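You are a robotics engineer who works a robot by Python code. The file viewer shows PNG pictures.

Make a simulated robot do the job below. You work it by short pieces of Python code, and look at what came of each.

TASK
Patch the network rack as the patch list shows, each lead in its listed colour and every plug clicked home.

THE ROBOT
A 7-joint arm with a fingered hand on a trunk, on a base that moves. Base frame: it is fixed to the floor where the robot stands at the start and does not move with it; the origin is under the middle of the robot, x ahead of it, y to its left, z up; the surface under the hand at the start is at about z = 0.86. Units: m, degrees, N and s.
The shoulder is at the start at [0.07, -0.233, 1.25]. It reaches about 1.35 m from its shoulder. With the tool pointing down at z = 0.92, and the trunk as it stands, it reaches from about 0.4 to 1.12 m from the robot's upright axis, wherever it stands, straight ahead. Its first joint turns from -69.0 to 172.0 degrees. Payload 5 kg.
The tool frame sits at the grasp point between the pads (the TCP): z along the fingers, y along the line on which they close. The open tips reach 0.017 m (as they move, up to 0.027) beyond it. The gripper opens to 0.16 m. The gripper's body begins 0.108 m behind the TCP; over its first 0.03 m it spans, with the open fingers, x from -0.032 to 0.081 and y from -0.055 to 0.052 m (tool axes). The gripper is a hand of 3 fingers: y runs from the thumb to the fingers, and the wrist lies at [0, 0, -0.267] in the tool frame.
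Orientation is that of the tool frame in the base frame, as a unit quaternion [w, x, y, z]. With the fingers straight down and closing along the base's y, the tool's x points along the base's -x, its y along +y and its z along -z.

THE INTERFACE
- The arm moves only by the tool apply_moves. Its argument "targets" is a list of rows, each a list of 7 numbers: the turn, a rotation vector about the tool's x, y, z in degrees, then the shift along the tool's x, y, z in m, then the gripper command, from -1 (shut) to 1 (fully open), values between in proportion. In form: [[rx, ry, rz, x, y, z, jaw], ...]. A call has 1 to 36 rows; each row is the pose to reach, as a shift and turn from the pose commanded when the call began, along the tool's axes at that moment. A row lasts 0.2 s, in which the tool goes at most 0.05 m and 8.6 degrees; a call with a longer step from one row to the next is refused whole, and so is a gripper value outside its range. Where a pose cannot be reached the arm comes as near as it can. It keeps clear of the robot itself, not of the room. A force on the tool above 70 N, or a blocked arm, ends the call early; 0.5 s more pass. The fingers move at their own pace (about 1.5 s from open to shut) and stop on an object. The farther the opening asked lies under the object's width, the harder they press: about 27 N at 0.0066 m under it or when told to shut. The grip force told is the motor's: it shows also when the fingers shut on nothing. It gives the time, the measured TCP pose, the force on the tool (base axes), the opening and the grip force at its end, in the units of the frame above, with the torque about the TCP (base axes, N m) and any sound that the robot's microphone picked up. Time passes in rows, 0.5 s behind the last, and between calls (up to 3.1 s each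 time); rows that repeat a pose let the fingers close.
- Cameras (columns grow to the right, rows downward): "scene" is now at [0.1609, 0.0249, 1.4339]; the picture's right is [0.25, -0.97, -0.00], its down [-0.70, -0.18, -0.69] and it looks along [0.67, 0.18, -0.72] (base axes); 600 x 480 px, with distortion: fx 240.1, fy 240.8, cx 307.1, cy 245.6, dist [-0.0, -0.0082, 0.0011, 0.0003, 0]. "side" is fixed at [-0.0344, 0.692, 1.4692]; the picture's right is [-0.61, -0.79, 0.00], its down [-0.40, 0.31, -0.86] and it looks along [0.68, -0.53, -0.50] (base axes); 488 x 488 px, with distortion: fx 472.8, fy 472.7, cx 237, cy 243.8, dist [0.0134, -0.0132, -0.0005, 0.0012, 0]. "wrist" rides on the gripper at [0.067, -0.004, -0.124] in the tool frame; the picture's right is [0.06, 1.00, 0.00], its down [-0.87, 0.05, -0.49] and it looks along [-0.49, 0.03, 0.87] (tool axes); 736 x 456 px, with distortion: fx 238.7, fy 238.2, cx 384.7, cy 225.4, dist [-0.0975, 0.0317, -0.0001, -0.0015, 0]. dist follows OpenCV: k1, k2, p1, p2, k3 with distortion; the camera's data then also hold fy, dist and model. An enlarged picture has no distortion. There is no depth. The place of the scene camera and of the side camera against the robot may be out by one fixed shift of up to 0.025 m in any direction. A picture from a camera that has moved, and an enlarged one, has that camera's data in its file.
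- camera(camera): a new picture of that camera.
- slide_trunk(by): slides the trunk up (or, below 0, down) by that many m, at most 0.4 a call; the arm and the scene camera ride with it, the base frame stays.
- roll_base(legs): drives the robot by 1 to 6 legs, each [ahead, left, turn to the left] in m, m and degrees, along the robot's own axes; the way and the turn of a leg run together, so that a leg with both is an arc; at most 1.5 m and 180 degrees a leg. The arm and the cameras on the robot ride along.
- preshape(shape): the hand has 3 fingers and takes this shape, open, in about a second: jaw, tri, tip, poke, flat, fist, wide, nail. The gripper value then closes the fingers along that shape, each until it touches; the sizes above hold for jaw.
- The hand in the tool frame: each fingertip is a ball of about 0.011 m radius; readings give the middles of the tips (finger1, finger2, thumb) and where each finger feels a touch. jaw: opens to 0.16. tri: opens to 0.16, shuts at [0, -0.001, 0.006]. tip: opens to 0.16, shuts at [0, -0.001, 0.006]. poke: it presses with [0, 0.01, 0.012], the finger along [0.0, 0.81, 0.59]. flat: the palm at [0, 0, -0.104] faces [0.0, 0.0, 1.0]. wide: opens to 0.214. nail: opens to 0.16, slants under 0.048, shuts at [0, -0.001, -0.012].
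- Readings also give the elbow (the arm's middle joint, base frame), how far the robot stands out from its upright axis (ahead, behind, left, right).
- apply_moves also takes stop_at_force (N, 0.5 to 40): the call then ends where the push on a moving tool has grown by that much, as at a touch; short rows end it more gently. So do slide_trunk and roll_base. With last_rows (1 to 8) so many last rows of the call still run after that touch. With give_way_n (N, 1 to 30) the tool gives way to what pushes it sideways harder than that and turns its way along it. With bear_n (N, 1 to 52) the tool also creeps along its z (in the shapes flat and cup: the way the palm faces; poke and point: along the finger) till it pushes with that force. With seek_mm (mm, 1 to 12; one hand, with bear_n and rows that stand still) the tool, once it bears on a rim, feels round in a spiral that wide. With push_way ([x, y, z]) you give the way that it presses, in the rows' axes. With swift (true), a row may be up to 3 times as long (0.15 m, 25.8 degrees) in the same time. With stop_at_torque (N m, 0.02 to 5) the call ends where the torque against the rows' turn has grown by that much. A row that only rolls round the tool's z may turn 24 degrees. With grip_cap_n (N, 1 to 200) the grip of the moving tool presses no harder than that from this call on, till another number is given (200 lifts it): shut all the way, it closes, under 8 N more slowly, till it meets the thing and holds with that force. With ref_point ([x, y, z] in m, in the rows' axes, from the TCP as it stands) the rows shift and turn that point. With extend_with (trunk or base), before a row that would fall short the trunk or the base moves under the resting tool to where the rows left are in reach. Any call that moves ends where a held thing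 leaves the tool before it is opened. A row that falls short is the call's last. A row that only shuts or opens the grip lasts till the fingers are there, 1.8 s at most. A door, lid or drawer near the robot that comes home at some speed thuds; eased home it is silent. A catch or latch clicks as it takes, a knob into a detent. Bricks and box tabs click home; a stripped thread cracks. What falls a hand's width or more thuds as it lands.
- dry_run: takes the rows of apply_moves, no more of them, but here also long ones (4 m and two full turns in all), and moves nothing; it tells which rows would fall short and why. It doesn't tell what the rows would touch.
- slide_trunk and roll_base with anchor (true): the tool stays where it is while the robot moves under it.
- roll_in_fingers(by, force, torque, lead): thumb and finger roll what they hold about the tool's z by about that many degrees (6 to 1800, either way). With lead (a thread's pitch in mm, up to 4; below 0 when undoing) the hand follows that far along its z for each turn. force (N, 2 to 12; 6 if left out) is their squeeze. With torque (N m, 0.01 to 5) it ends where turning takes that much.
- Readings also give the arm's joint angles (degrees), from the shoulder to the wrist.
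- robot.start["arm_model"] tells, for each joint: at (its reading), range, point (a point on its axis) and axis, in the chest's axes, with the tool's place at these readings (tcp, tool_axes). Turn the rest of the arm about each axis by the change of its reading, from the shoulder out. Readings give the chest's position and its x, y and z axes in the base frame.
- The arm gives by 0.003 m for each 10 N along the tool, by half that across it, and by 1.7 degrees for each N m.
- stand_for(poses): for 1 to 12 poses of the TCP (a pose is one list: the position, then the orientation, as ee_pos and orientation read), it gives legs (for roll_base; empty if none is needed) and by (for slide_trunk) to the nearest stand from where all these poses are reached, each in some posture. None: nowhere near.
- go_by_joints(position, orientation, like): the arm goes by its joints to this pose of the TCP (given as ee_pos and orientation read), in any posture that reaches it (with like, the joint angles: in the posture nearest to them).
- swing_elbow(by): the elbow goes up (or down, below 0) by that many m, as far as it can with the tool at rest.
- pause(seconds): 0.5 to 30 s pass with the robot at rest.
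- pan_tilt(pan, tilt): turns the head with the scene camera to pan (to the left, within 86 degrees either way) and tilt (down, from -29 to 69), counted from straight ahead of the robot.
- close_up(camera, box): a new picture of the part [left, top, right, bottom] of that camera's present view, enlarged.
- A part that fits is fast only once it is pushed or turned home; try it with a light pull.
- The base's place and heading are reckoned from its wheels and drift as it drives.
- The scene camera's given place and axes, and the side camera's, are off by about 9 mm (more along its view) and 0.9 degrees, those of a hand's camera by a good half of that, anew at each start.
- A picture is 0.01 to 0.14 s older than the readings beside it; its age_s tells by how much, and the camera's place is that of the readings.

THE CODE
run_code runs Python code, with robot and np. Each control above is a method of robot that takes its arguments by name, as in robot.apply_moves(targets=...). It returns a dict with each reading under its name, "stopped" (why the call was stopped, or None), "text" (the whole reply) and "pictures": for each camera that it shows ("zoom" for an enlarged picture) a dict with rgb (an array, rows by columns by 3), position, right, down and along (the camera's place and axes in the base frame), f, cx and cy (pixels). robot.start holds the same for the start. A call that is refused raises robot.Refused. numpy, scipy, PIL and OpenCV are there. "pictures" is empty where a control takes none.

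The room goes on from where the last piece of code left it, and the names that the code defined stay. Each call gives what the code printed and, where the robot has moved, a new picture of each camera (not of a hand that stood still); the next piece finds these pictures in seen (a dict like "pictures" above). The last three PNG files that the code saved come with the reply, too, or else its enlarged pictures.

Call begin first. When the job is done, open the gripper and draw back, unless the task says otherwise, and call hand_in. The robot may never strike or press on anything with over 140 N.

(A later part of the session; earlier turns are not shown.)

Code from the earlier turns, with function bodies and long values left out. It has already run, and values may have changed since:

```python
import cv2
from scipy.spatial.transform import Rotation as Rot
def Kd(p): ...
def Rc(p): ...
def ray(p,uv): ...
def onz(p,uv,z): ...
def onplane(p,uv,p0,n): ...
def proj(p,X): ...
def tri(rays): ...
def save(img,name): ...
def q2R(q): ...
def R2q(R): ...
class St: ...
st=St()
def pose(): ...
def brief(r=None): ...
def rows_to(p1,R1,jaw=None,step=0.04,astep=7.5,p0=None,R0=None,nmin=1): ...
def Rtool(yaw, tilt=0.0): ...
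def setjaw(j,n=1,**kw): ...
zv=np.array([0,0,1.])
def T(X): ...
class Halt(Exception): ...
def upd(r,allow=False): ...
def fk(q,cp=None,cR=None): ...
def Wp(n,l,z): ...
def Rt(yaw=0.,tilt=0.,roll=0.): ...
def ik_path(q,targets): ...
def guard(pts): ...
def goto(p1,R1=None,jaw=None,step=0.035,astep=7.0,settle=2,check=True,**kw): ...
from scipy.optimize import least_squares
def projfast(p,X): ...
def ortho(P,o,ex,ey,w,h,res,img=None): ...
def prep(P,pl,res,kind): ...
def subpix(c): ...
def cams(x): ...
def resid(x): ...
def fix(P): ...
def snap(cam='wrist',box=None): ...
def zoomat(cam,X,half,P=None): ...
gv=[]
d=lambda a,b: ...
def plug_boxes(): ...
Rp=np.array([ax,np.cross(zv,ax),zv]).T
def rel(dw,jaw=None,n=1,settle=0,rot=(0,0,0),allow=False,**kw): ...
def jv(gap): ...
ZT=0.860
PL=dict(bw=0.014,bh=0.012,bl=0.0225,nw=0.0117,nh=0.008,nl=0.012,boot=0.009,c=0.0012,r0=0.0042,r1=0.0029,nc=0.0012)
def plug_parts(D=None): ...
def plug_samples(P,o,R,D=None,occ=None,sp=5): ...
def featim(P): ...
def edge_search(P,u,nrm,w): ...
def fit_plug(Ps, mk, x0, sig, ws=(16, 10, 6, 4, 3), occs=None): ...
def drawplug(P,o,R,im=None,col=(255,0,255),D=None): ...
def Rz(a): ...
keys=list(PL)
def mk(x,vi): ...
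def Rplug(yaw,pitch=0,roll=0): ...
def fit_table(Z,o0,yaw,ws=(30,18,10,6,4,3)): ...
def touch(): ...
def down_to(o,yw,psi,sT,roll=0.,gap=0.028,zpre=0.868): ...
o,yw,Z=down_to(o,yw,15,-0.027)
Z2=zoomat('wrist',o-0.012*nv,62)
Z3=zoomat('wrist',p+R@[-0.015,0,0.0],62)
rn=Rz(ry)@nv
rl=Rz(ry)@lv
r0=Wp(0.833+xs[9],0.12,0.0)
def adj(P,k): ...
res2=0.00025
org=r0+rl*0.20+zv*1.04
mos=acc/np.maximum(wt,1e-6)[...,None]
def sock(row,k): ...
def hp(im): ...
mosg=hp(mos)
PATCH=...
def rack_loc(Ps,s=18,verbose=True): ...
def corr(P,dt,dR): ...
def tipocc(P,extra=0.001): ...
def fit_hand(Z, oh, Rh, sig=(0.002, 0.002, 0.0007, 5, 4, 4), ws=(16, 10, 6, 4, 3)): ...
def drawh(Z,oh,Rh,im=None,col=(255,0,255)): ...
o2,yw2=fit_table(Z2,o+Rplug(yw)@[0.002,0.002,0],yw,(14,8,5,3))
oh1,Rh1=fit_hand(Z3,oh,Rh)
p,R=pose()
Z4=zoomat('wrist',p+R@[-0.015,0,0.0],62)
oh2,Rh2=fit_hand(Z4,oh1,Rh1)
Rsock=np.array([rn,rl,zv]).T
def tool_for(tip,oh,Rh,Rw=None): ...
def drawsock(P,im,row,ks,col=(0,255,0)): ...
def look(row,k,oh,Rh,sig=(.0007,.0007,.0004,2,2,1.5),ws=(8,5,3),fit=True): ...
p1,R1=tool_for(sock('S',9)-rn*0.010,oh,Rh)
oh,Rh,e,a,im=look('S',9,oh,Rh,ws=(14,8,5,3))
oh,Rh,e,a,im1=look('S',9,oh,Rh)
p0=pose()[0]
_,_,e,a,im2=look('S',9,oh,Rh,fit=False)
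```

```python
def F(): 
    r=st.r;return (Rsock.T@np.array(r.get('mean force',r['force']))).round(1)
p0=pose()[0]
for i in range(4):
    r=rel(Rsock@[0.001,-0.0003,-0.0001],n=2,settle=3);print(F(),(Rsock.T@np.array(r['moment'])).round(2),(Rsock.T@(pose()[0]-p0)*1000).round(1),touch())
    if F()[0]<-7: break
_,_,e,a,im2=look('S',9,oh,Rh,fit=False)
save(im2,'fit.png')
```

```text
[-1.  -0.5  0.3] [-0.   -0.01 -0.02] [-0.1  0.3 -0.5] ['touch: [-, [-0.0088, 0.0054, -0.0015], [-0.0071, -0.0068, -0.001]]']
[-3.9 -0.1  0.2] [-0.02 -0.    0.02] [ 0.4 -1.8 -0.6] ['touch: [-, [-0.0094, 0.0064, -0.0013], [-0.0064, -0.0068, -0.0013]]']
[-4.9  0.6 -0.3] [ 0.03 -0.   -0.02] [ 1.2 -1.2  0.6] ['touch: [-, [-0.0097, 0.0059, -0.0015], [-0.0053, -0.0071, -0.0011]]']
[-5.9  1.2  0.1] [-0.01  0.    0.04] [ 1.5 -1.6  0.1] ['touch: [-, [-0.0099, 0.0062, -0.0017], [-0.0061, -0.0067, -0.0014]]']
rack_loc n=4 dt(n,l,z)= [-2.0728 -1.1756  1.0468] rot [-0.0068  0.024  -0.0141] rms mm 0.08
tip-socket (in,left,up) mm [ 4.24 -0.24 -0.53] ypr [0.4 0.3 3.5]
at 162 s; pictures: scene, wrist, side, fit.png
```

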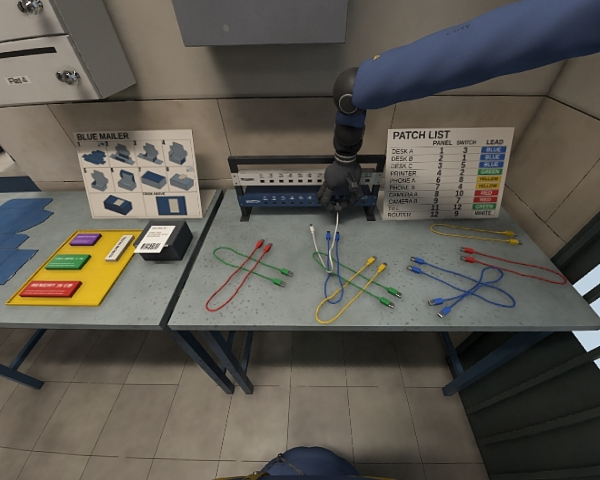

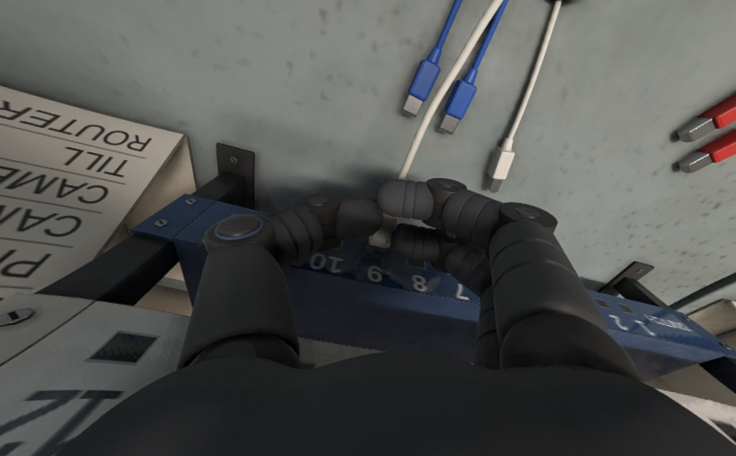

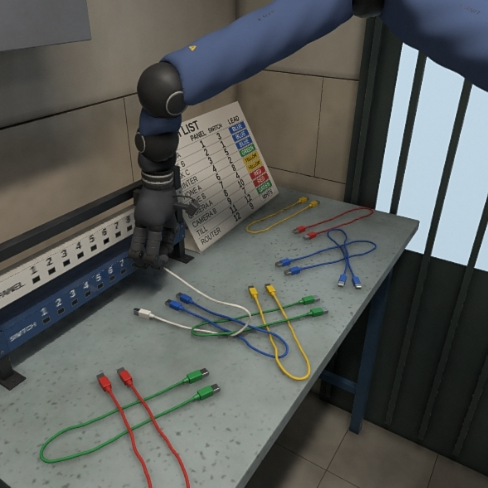

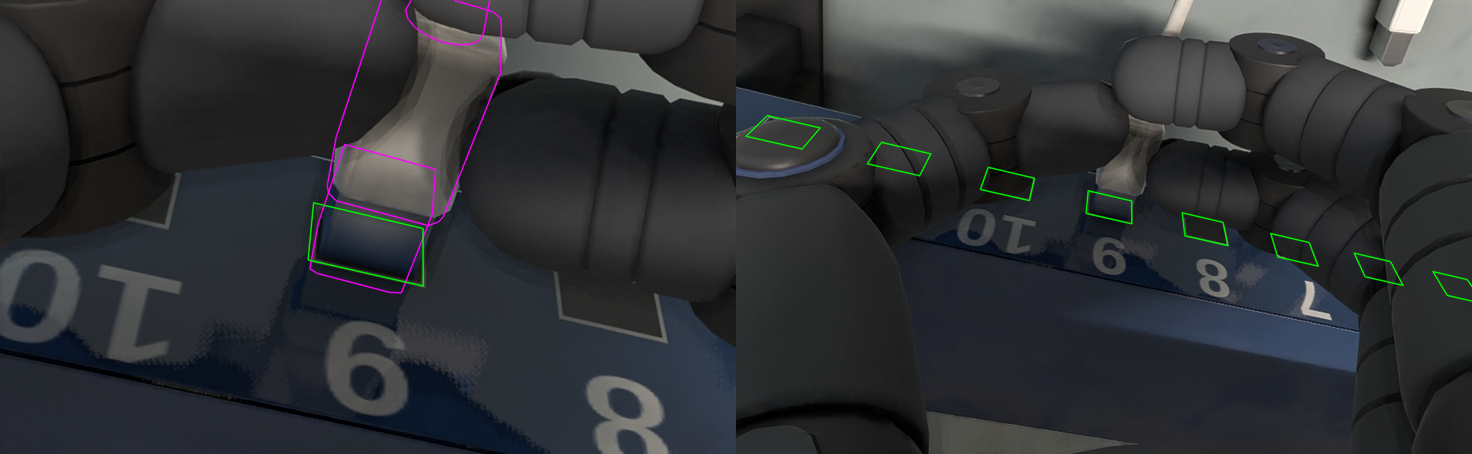

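```python
def enh(im,g=0.55,lo=0,hi=None):
    f=im.astype(float);hi=hi or np.percentile(f,99.5);return (np.clip((f-lo)/(hi-lo),0,1)**g*255).astype(np.uint8)
def crop(P,X,h=110,s=3):
    u,v=projfast(P,np.array(X)).astype(int);M_=np.array([[s,0,s*(h-u)],[0,s,s*(h-v)]],float)
    return cv2.warpAffine(P['rgb'],M_,(2*h*s,2*h*s),flags=cv2.INTER_CUBIC)
Z=zoomat('wrist',sock('S',9)-rn*0.008,62)
zs=zoomat('side',sock('S',9),41);zc=zoomat('scene',sock('S',9),50)
save(np.hstack([enh(crop(Z,sock('S',9)-rn*0.008),lo=10),enh(cv2.resize(zs['rgb'],(660,660)),lo=5),enh(cv2.resize(zc['rgb'],(825,660)),lo=5)[:,150:650]]),'fit.png')
```

```text
at 162 s; pictures: fit.png
```

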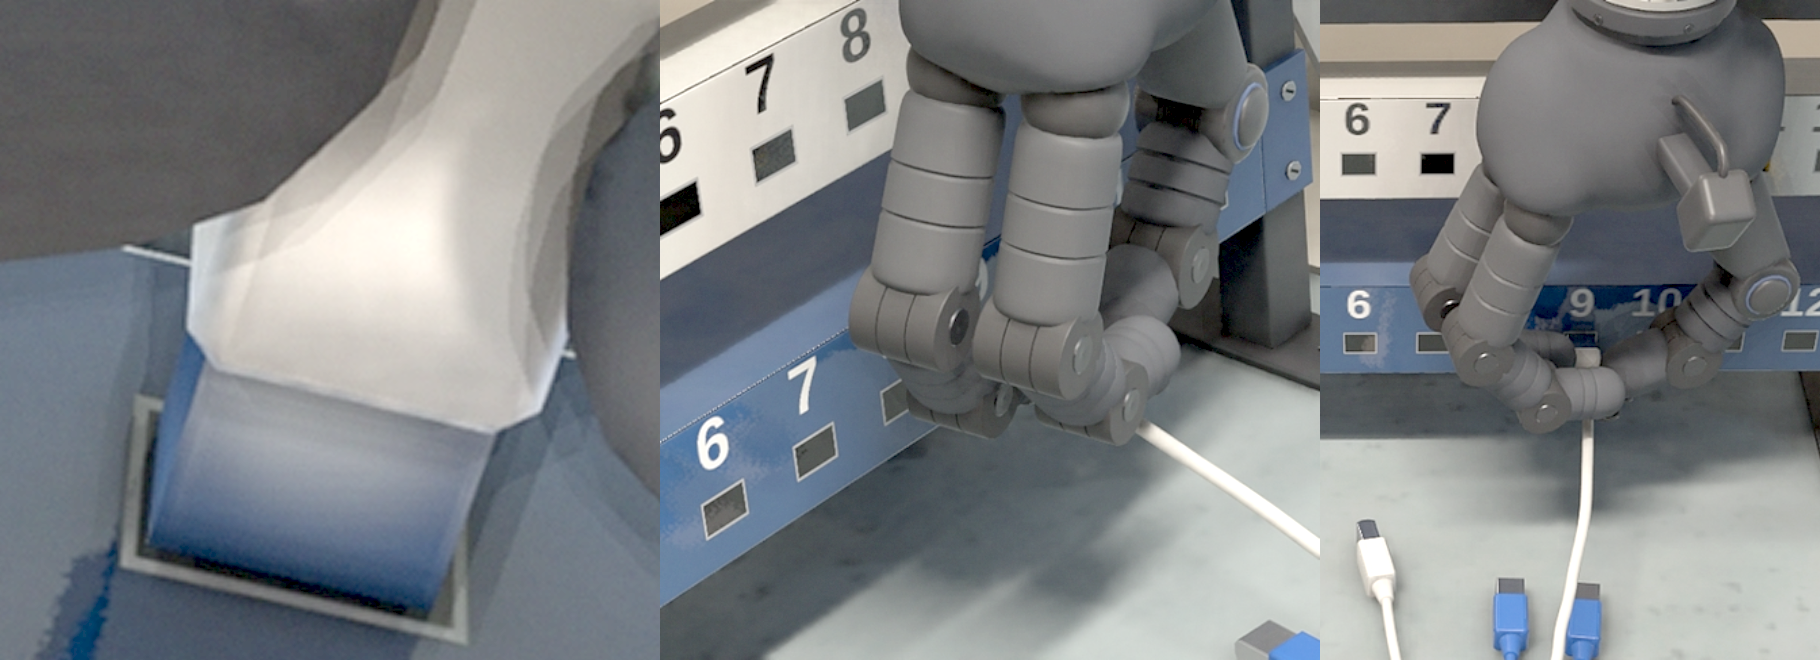

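```python
rel(Rsock@[-0.008,0,0.001],n=4,settle=3);upd(robot.pause(seconds=1))
ims=[]
oh,Rh,e,a,im=look('S',9,oh,Rh,sig=(.0015,.001,.0004,2,4,0.5),ws=(12,8,5,3));ims.append(im)
rel(Rsock@(np.array([-0.002,0,0.0004])-e),n=2,settle=3);upd(robot.pause(seconds=1))
oh,Rh,e,a,im=look('S',9,oh,Rh,fit=False);ims.append(im)
save(np.vstack(ims),'fit.png');print(touch(),st.r['fingertips'])
```

```text
rack_loc n=5 dt(n,l,z)= [-1.1879  0.582   0.2811] rot [ 0.0447  0.0021 -0.0048] rms mm 0.09
in hand d mm [0.9167 0.3905 0.0224] ypr [0.9766 0.5662 0.2641] rms 0.56 sd [0.29 0.04 0.38 0.22 0.49 0.44]
tip-socket (in,left,up) mm [-4.29 -0.25  1.35] ypr [1.3 1.  3.8]
rack_loc n=5 dt(n,l,z)= [-1.4359  0.9795  0.1096] rot [0.0424 0.0101 0.0097] rms mm 0.09
tip-socket (in,left,up) mm [-1.55  0.88  0.46] ypr [1.3 1.  3.7]
['touch: [-, [-0.0097, 0.006, -0.0003], [-0.0066, -0.0076, -0.0014]]'] [[0.0154, 0.0032, -0.0156], [-0.0156, 0.0126, -0.0107], [-0.0003, -0.0154, -0.0122]]
at 166 s; pictures: scene, wrist, side, fit.png
```

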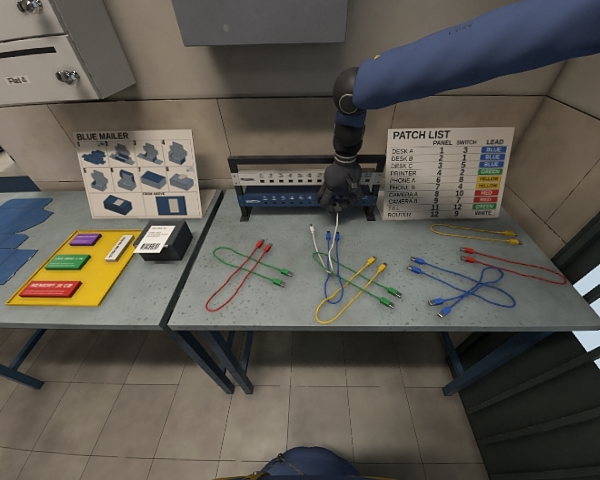

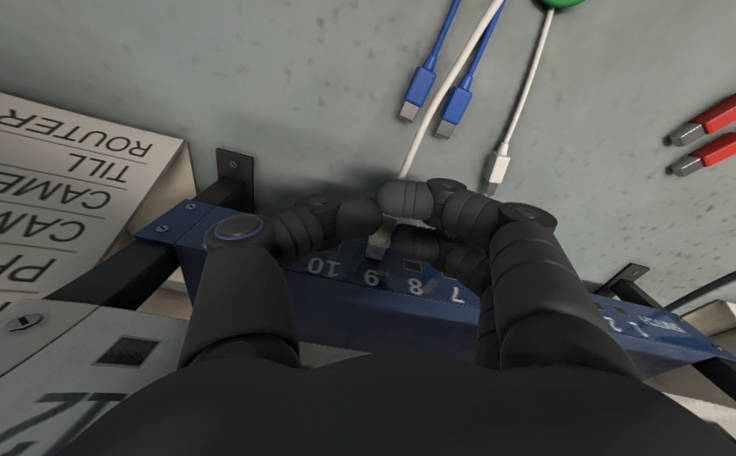

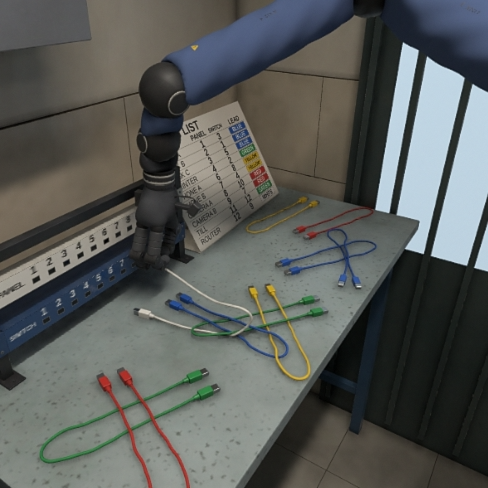

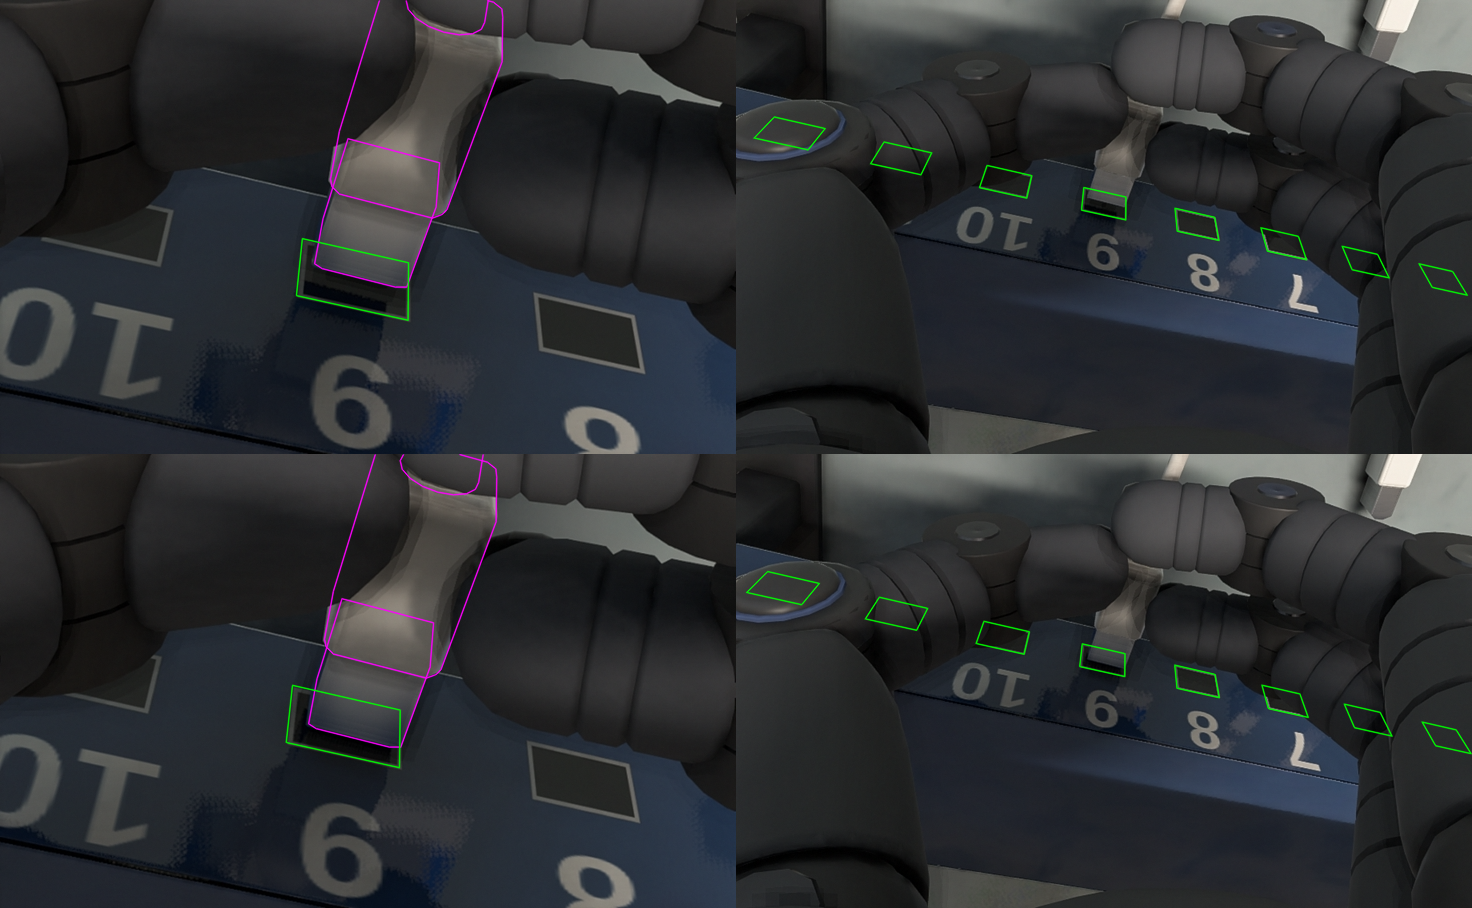

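```python
def path(ds,jaw=None,allow=False,rots=None,**kw):
    p,R=pose();jaw=st.jaw if jaw is None else jaw;st.jaw=jaw
    rows=[[*(map(float,R.T@np.array(rots[i],float)) if rots is not None else (0,0,0)),*map(float,R.T@np.array(d,float)),float(jaw)] for i,d in enumerate(ds)]
    return upd(robot.apply_moves(targets=rows,**kw),allow=allow or 'stop_at_force' in kw)
def reapproach(c,back=0.006):
    c=np.array(c,float);ds=[c*[0,.5,.5]+[-back*.6,0,0],c+[-back,0,0],c+[-back,0,0]]+[c+[-back*f,0,0] for f in(.8,.6,.4,.25,.1,0,0,0)]
    path([Rsock@d for d in ds]);upd(robot.pause(seconds=0.5))
for i in range(3):
    reapproach(np.array([-0.002,0,0.0004])-e)
    oh,Rh,e,a,im=look('S',9,oh,Rh,fit=False)
    if abs(e[1])<0.0002 and abs(e[2]-0.0004)<0.0003: break
p0=pose()[0]
for i in range(6):
    r=rel(Rsock@[0.0012,0,0],n=2,settle=3);print(F(),(Rsock.T@(pose()[0]-p0)*1000).round(1))
    if F()[0]<-4: break
_,_,e,a,im2=look('S',9,oh,Rh,fit=False)
Z=zoomat('wrist',sock('S',9)-rn*0.008,62)
save(np.hstack([enh(crop(Z,sock('S',9)-rn*0.008),lo=10),cv2.resize(im2[:,:736],(1070,660))]),'fit.png')
```

```text
rack_loc n=5 dt(n,l,z)= [-1.4346  0.9716  0.0815] rot [0.0367 0.0147 0.0099] rms mm 0.09
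tip-socket (in,left,up) mm [-1.19  0.74  0.71] ypr [1.3 1.  3.7]
rack_loc n=5 dt(n,l,z)= [-1.7178 -0.0015  0.5414] rot [ 0.0331  0.0034 -0.0077] rms mm 0.09
tip-socket (in,left,up) mm [-2.31 -1.09 -1.05] ypr [1.3 1.  3.7]
rack_loc n=5 dt(n,l,z)= [-2.2733 -0.0415  0.3415] rot [0.0085 0.0205 0.0131] rms mm 0.09
tip-socket (in,left,up) mm [-1.7  -0.93  1.36] ypr [1.3 1.  3.7]
[-0.4  0.5 -0.2] [2.3 1.6 1. ]
[-0.8 -0.3  0. ] [ 2.5  0.9 -0.7]
[-2.3 -0.1  0.3] [ 3.9  1.  -0.1]
[-3.6 -0.2  0.5] [4.5 1.  0.1]
[-5.  -0.6  0.1] [5.3 0.8 0.3]
rack_loc n=4 dt(n,l,z)= [-1.7959  1.1852  1.7387] rot [0.0365 0.0149 0.075 ] rms mm 0.06
tip-socket (in,left,up) mm [ 3.68 -0.39  1.07] ypr [1.3 1.  3.8]
at 180 s; pictures: scene, wrist, side, fit.png
```

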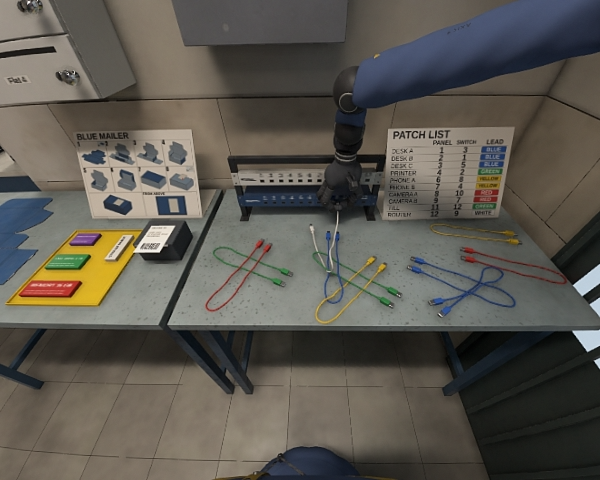

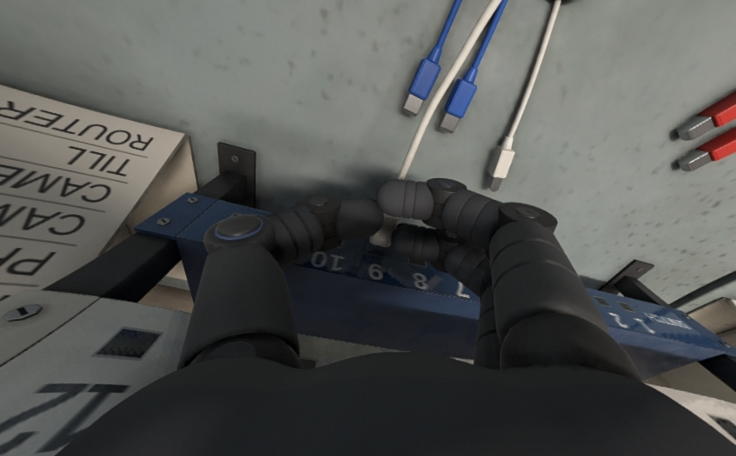

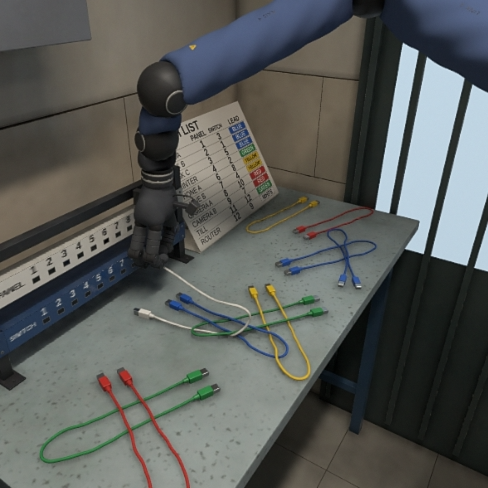

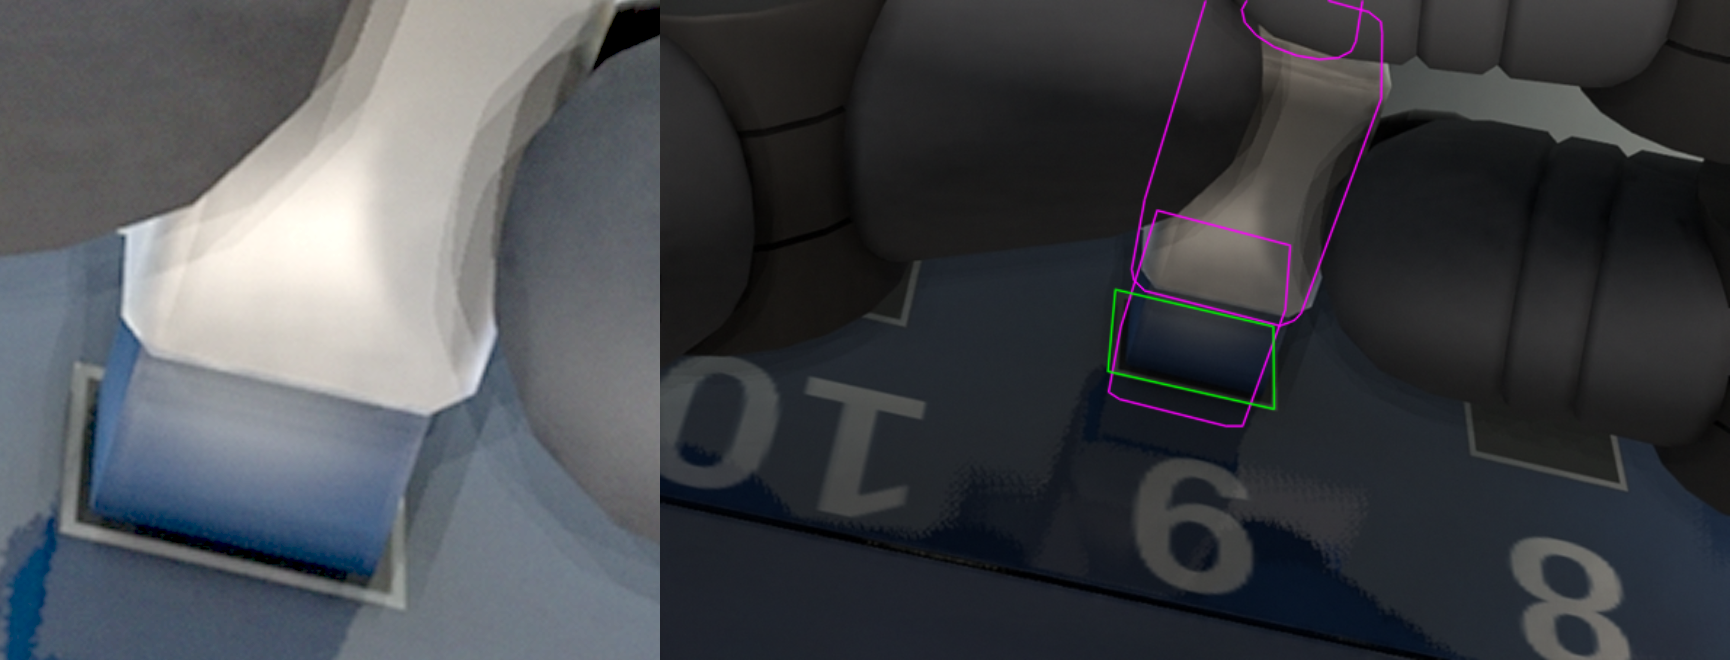

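```python
rel(Rsock@[-0.02,0,0],n=8,settle=2);print(F())
def place(oh,Rh,n_,l_,yaw,zc=None):
    Rw=Rplug(yaw);R=Rw@Rh.T;o=Wp(n_,l_,ZT+PL['bh']/2);p=o-R@oh
    p0,_=pose();goto([p[0],p[1],max(p0[2]-0.01,p[2]+0.03)],R,step=0.02);goto(p+[0,0,0.005],R,step=0.015,settle=3)
    rel([0,0,-0.008],n=10,stop_at_force=1.5)
    setjaw(jv(0.026),n=2);upd(robot.pause(seconds=0.8))
    rel([0,0,0.06],n=6,settle=2)
    return o
ow=place(oh,Rh,0.745,0.19,0)
upd(robot.preshape(shape='jaw'));st.jaw=1
goto(Wp(0.62,-0.02,0.99),Rt(0),settle=3);upd(robot.pause(seconds=0.5))
W=snap();z=zoomat('wrist',Wp(0.54,0.0,ZT),170,W)
```

```text
[-0.3 -0.1  0. ]
STOPPED: stopped in row 2: the force on the tool changed by as much as was asked; the commanded pose now lies on the row's line, as far along as the tool got
at 196 s; pictures: scene, wrist, side, 301_zoom.png
```

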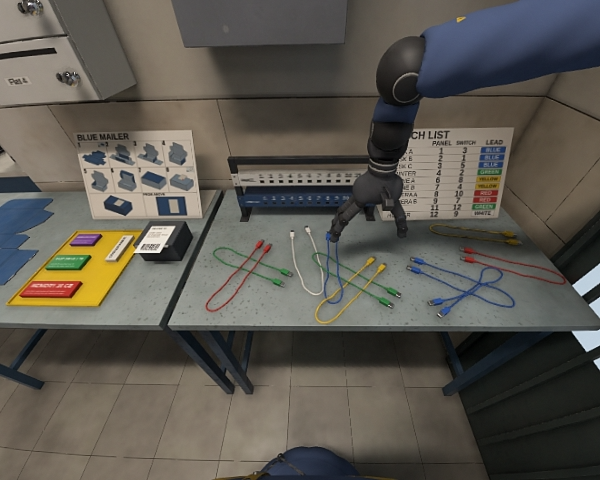

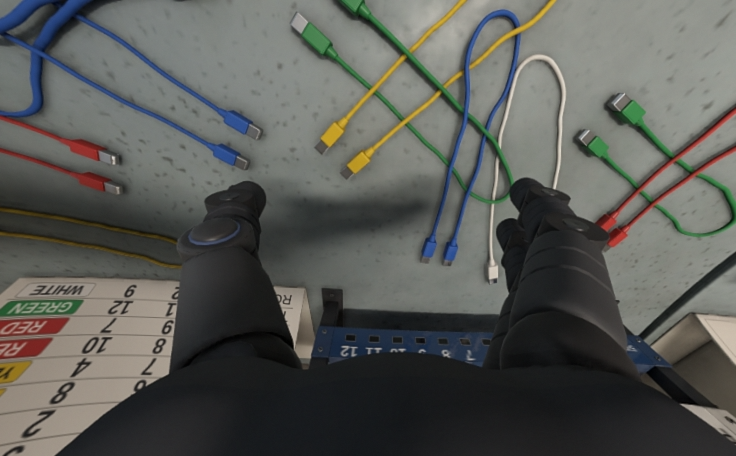

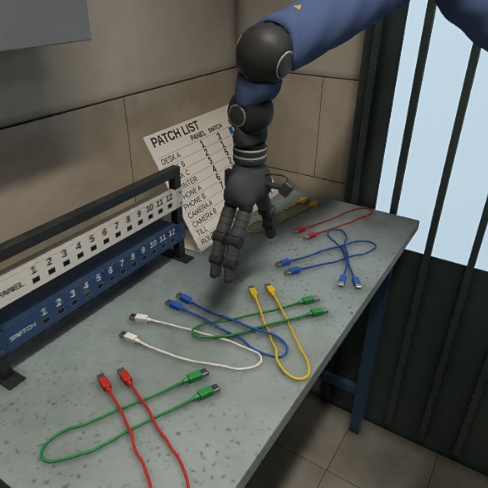

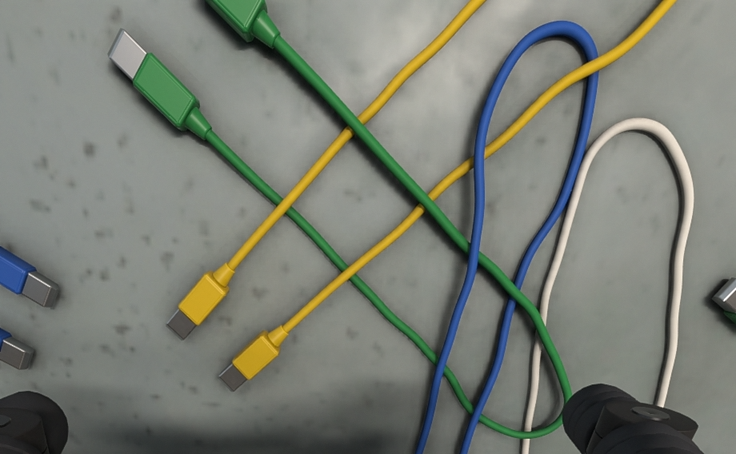

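```python
upd(robot.preshape(shape='nail'));st.jaw=1;setjaw(jv(0.022),grip_cap_n=5)
import re
def touches():
    t=touch()
    if not t: return [None]*3
    return [None if s=='-' else np.array(eval(s)) for s in re.findall(r'\[-?\d[^\[\]]*\]|-(?=[,\]])',t[0][7:])]
for tl,ro in [(0,10),(0,-10),(6,6),(0,5)]:
    goto(Wp(0.72,-0.06,0.885),Rt(0,tl,ro),settle=2);goto(Wp(0.72,-0.06,0.872),Rt(0,tl,ro),settle=2)
    rel([0,0,-0.014],n=16,stop_at_force=2);p,R=pose();print(tl,ro,T(p),'y-axis z',R[2,1].round(3),st.r['fingertips'],touches())
rel([0,0,0.05],n=3,settle=1)
```

```text
STOPPED: stopped in row 12: the force on the tool changed by as much as was asked; the commanded pose now lies on the row's line, as far along as the tool got
0 10 [ 0.7202 -0.0582  0.8618] y-axis z -0.173 [[0.015, 0.0214, -0.0116], [-0.0152, 0.021, -0.0121], [0.0, -0.0228, -0.0134]] [array([ 0.0157,  0.0234, -0.0024]), array([-0.015 ,  0.0227, -0.0023]), None]
STOPPED: stopped in row 16: the force on the tool changed by as much as was asked; the commanded pose now lies on the row's line, as far along as the tool got
0 -10 [ 0.7214 -0.0592  0.863 ] y-axis z 0.179 [[0.015, 0.0214, -0.0116], [-0.0146, 0.0217, -0.0105], [0.0, -0.0228, -0.0134]] [None, None, array([ 0.0003, -0.0243, -0.0023])]
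STOPPED: stopped in row 14: the force on the tool changed by as much as was asked; the commanded pose now lies on the row's line, as far along as the tool got
6 6 [ 0.7212 -0.0613  0.8624] y-axis z -0.104 [[0.015, 0.0214, -0.0116], [-0.0146, 0.0217, -0.0105], [0.0, -0.0228, -0.0134]] [array([ 0.0183,  0.0234, -0.0025]), None, None]
STOPPED: stopped in row 16: the force on the tool changed by as much as was asked; the commanded pose now lies on the row's line, as far along as the tool got
0 5 [ 0.7229 -0.0585  0.8612] y-axis z -0.086 [[0.0152, 0.0206, -0.0129], [-0.0149, 0.0211, -0.0126], [0.0, -0.0228, -0.015]] [None, None, None]
at 224 s; pictures: scene, wrist, side
```

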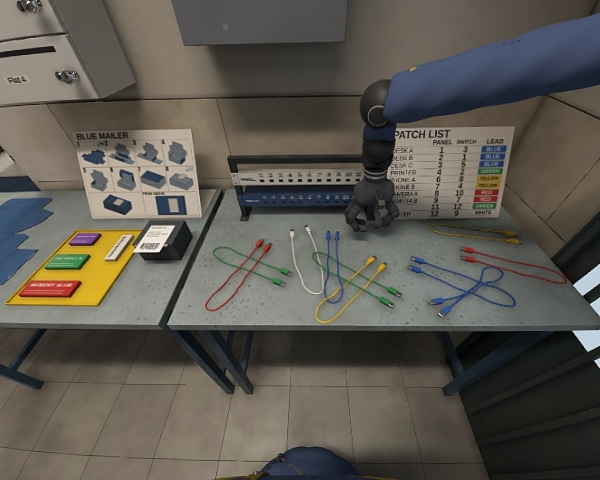

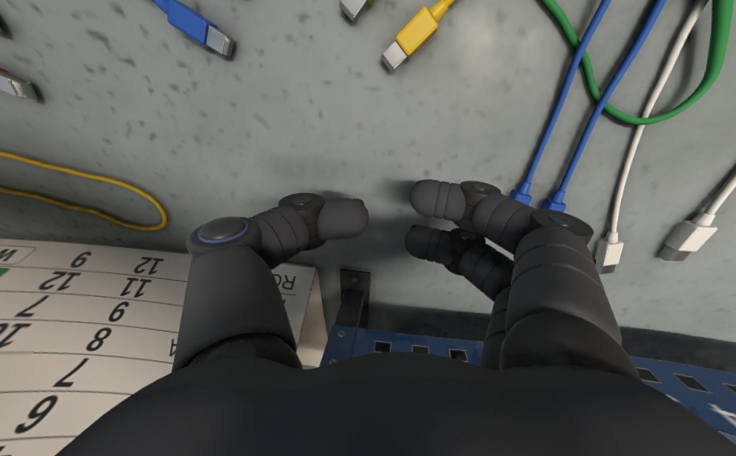

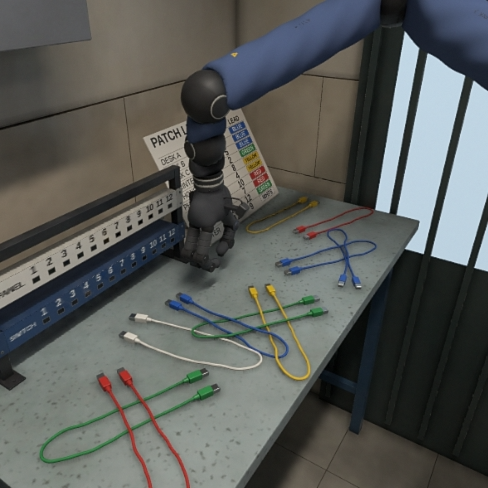

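```python
goto(Wp(0.68,-0.04,0.95),Rt(0),settle=1);print(T(st.r['elbow']),st.r['joint angles'])
r=upd(robot.swing_elbow(by=0.1));print(T(st.r['elbow']),st.r['joint angles'])
goto(Wp(0.58,-0.05,0.95),Rt(25),settle=1);print(T(st.r['elbow']),st.r['joint angles'])
goto(Wp(0.51,-0.04,0.93),Rt(45),jaw=jv(0.07),settle=3);print(T(st.r['elbow']),st.r['joint angles'])
```

```text
[ 0.476  -0.3959  1.4385] [115.9, 36.7, -118.4, 113.3, -71.0, 13.5, 73.6]
[ 0.4542 -0.3368  1.5401] [128.2, 28.9, -137.8, 114.5, -52.9, 19.0, 77.8]
[ 0.4394 -0.4125  1.4826] [123.2, 38.6, -125.3, 127.5, -64.7, 12.2, 59.1]
[ 0.44   -0.4163  1.4761] [122.4, 39.0, -125.3, 135.9, -63.3, 7.6, 46.5]
at 230 s; pictures: scene, wrist, side
```

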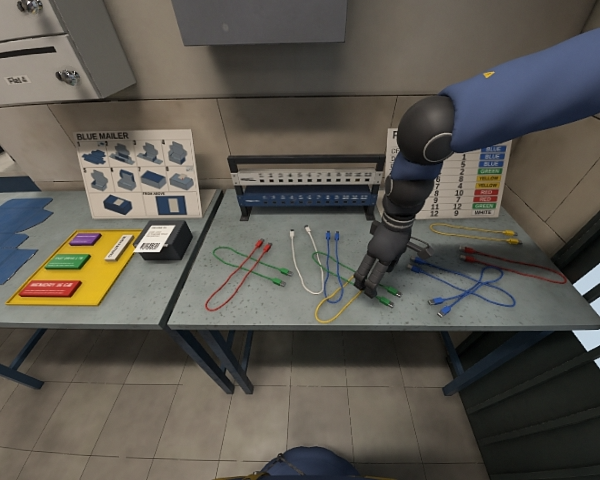

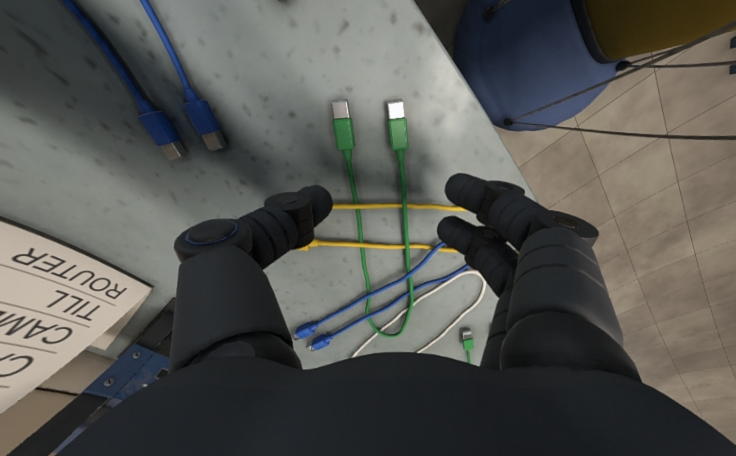

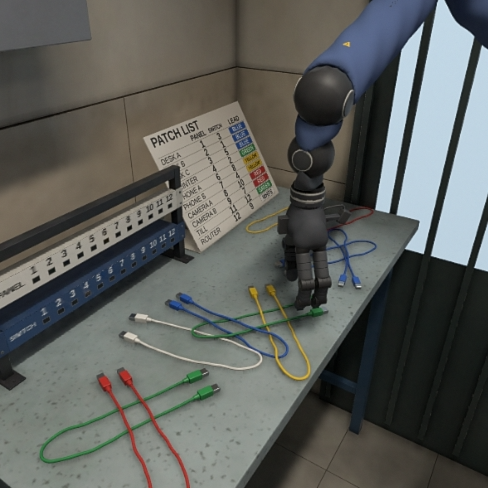

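```python
def wrap(a): return (a+180)%360-180
def plug_from_px(P,front,rear):
    a=onz(P,front,ZT+0.010);b=onz(P,rear,ZT+0.010);d=T(a-b);yw=np.degrees(np.arctan2(d[1],d[0]))
    o=(a+b)/2+Rplug(yw)[:,0]*PL['bl']/2;o[2]=ZT+PL['bh']/2;return o,yw
def grasp_pose(o,yw,mirror=False,psi=10,roll=8,tilt=0,sp=-0.0195,depth=0.0035):
    R=Rt(yw+(180-psi if mirror else psi),tilt,roll)
    c=np.array([0.0076 if mirror else -0.0076,-0.0011,-0.0020])
    X=o+Rplug(yw)@[sp,0,PL['bh']/2-depth-0.0069*np.tan(np.radians(roll))]
    return X-R@c,R
def refit(o,yw,ws=(24,14,8,5,3),freez=False):
    Z=zoomat('wrist',o-0.008*Rplug(yw)[:,0],62);o,yw=fit_table(Z,o,yw,ws);return o,yw,Z
def pick(o,yw,gap=0.025,cap=5,**g):
    p,R=grasp_pose(o,yw,**g);p0,_=pose()
    goto([p[0],p[1],max(p[2]+0.03,min(p0[2],p[2]+0.06))],R,jaw=jv(gap),settle=2,grip_cap_n=cap)
    goto(p+[0,0,0.014],R,step=0.015,settle=3);upd(robot.pause(seconds=1))
    o,yw,Z=refit(o,yw)
    p,R=grasp_pose(o,yw,**g);d=p-Z['tp']
    rot=np.degrees(Rot.from_matrix(R@Z['tR'].T).as_rotvec())
    path([d*[.6,.6,.2],d*[1,1,.4]]+[d*[1,1,f] for f in(.55,.7,.8,.9,1,1,1)],rots=[rot*.6]+[rot]*8,stop_at_force=2);upd(robot.pause(seconds=0.6))
    o,yw,Z=refit(o,yw,(10,6,4,3));p,R=grasp_pose(o,yw,**g);e=Rplug(yw).T@(Z['tp']-p);print('grasp err (fwd,left,up) mm',(e*1000).round(1),touches())
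    return o,yw,Z,e
def close_on(o,yw,cap=5):
    setjaw(-1,n=1,grip_cap_n=cap);upd(robot.pause(seconds=1.5));print('grip',st.r['gripper_force'],st.r['fingertips'],touches())
    Z=zoomat('wrist',o-0.008*Rplug(yw)[:,0],62)
    oh,Rh=Z['tR'].T@(o-Z['tp']),Z['tR'].T@Rplug(yw)
    oh,Rh=fit_hand(Z,oh,Rh,(.002,.002,.0004,5,2,2),(18,10,6,4,3));return oh,Rh,Z
W=snap();o,yw=plug_from_px(W,(397,119),(398,148));o,yw,Z0=refit(o,yw)
gv.append(Z0);gfit=[(o,yw)]
o,yw,Z,e=pick(o,yw,mirror=True,sp=-0.015)
save(np.hstack([drawplug(Z0,*[gfit[0][0],Rplug(gfit[0][1])]),drawplug(Z,o,Rplug(yw))]),'fit.png')
```

```text
plug on table [ 0.4765 -0.0702  0.8661] yaw -124.3 rms 0.51
plug on table [ 0.4742 -0.0698  0.8661] yaw -124.5 rms 0.60
plug on table [ 0.4745 -0.0698  0.8661] yaw -124.3 rms 0.62
grasp err (fwd,left,up) mm [0.5 0.2 2.2] [None, None, None]
at 237 s; pictures: scene, wrist, side, fit.png
```

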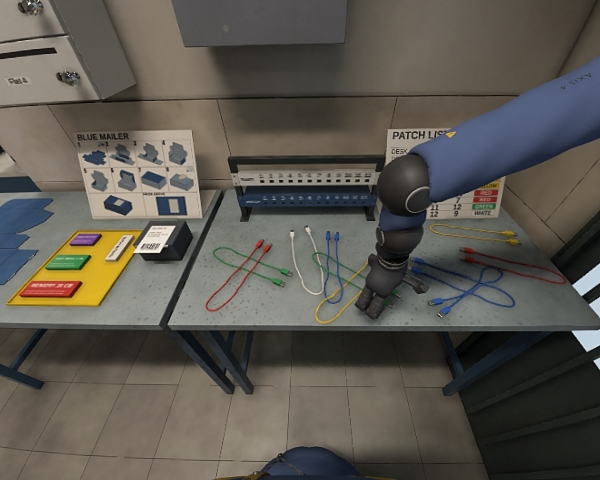

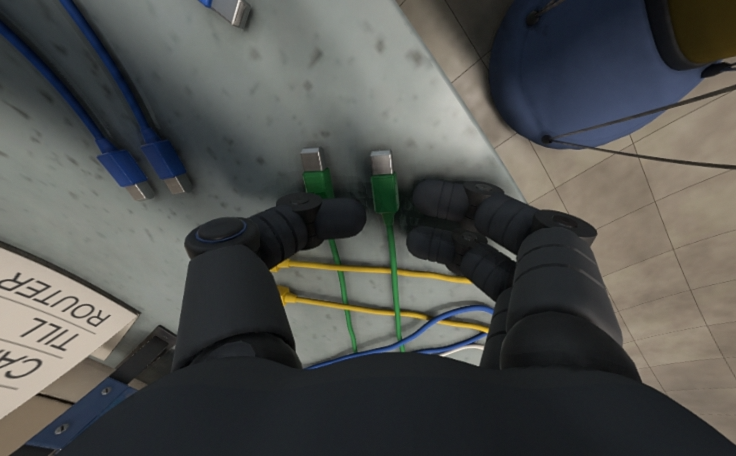

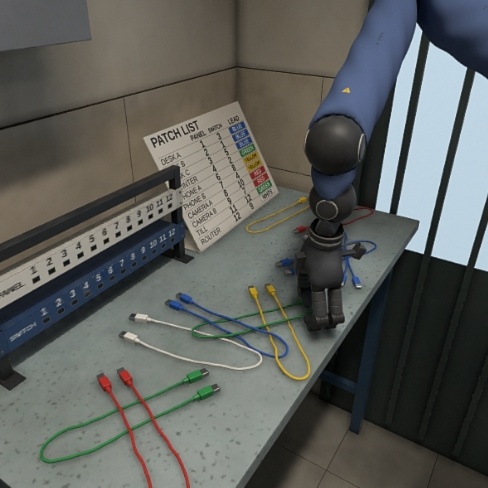

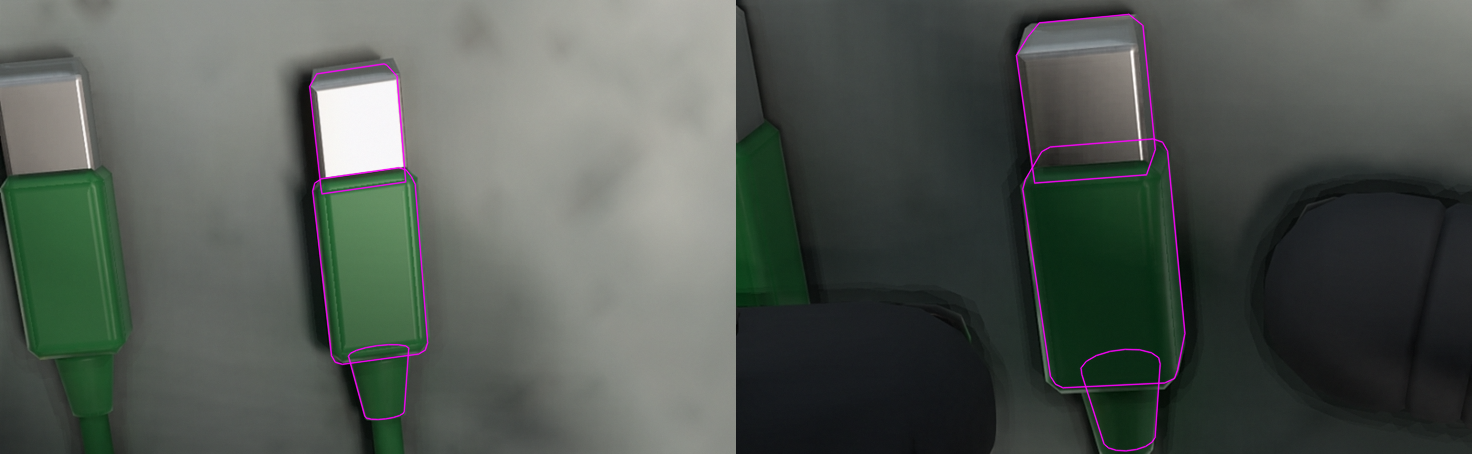

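```python
og1=Wp(0.5776,0.1991,0.866);yg1=np.degrees(np.arctan2(*T(Rp[:,0])[[1,0]]))-1.6
sets=[(gv[0],og1,yg1),(gv[1],og1+[-0.001,-0.0013,0],yg1),(Z0,*gfit[0]),(Z,o,yw),(Z3,Z3['tp']+Z3['tR']@oh1,None)]
sets=sets[:4]
def mk(x,vi):
    D={k:x[i] for i,k in enumerate(keys)};v=x[11+6*vi:17+6*vi];P,o_,y_=sets[vi]
    return np.array([o_[0],o_[1],ZT+D['bh']/2])+v[:3],Rplug(y_+v[3],v[4],v[5]),D
xx,rms,sd=fit_plug([s[0] for s in sets],mk,np.r_[[PL[k] for k in keys],np.zeros(24)],[0.0006]*7+[0.0003]*4+[.002,.002,.001,3,.3,.3]*4,ws=(10,7,5,4,3,3))
print(rms,{k:round(float(xx[i]*1000),2) for i,k in enumerate(keys)},sd[:11]*1000);print(xx[11:].reshape(4,6))
ims=[drawplug(s[0],*mk(xx,i)[:2],im=enh(s[0]['rgb'],0.7),D=mk(xx,i)[2]) for i,s in enumerate(sets)]
ims=[cv2.resize(i,(736,456)) for i in ims]
save(np.vstack([np.hstack(ims[:2]),np.hstack(ims[2:])]),'fit.png')
```

```text
0.4285243893294792 {'bw': 13.83, 'bh': 12.33, 'bl': 23.28, 'nw': 11.14, 'nh': 9.14, 'nl': 13.19, 'boot': 9.08, 'c': 1.51, 'r0': 4.55, 'r1': 3.08, 'nc': 1.21} [0.0622 0.2236 0.1107 0.0678 0.2193 0.0817 0.5717 0.1119 0.062  0.1018 0.1222]
[[ 0.0005  0.0001 -0.0015  0.1052  0.0812  0.4595]
 [ 0.0005  0.0003 -0.0002 -0.3987  0.0307 -0.0583]
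 [ 0.     -0.     -0.0001  0.0554 -0.0436  0.0218]
 [-0.0005 -0.0001  0.0026 -0.7449 -0.1658 -0.2901]]
at 237 s; pictures: fit.png
```

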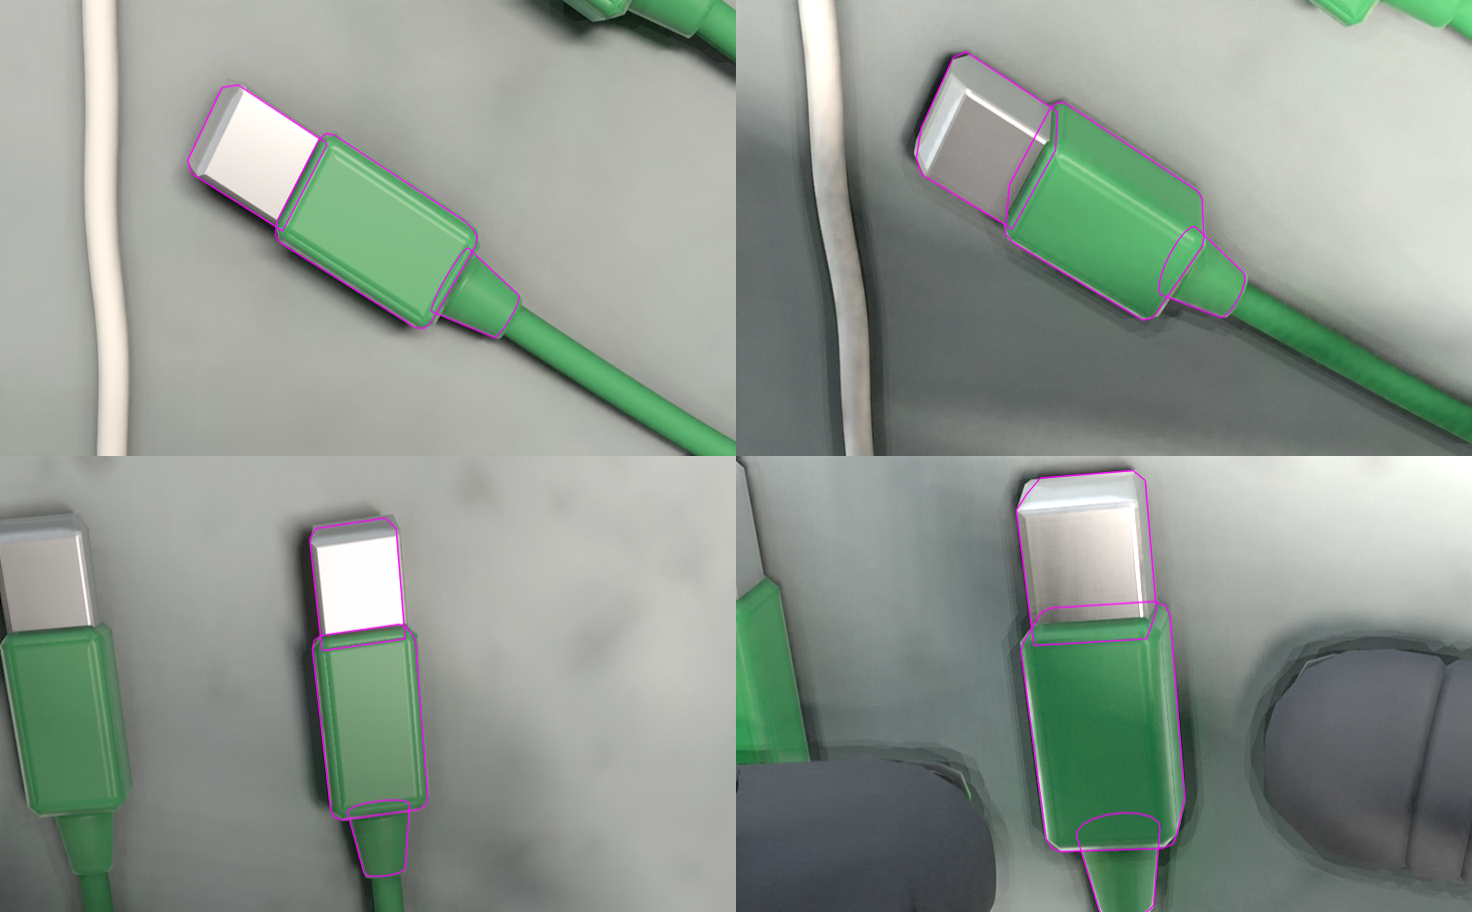

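```python
PL.update(bw=0.0139,bh=0.0123,bl=0.0234,nw=0.0113,nh=0.0087,nl=0.0132,boot=0.009,c=0.0014,r0=0.0045,r1=0.00305,nc=0.0012)
_ps=plug_samples
def plug_samples(P,o,R,D=None,occ=None,sp=5):
    S=_ps(P,o,R,D,occ,sp);parts=plug_parts(D)
    nose=cv2.convexHull(projfast(P,o+parts[1]@R.T).astype(np.float32))
    cam=R.T@(P['position']-o)
    if cam[0]>-0.005:
        S=np.array([s for s in S if not(s[0]==0 and cv2.pointPolygonTest(nose,(float(s[6]),float(s[7])),True)>-2)])
    return S
rel([0,0,-0.002],n=2,settle=2,stop_at_force=2);print(touches())
oh,Rh,Z=close_on(o,yw)
rel([0,0,0.03],n=5,settle=2,grip_cap_n=10);upd(robot.pause(seconds=1));print(st.r['gripper_force'],touches())
def handzoom(oh,Rh,half=62):
    W=snap();return zoomat('wrist',W['tp']+W['tR']@(oh-0.003*Rh[:,0]),half,W)
Z2=handzoom(oh,Rh);oh2,Rh2=fit_hand(Z2,oh,Rh)
save(np.hstack([drawh(Z,oh,Rh,enh(Z['rgb'],0.7)),drawh(Z2,oh2,Rh2,enh(Z2['rgb'],0.7))]),'fit.png')
```

```text
[None, None, None]
grip 5.3 [[0.0151, 0.0132, -0.0104], [-0.0147, 0.0086, -0.0116], [-0.0004, -0.0174, -0.0132]] [array([ 0.0151,  0.0052, -0.008 ]), None, array([ 0.0015, -0.0085, -0.0082])]
in hand d mm [0.9253 1.4751 0.1312] ypr [-7.0645 -1.3419  0.5961] rms 0.68 sd [0.09 0.03 0.32 0.18 0.98 0.49]
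10.3 [array([ 0.0138,  0.0058, -0.0011]), None, array([ 0.0032, -0.0071, -0.0017])]
in hand d mm [0.3218 1.0657 1.7561] ypr [-4.8372 -7.0249  4.5097] rms 0.67 sd [0.11 0.08 0.45 0.18 1.62 0.96]
at 244 s; pictures: scene, wrist, side, fit.png
```

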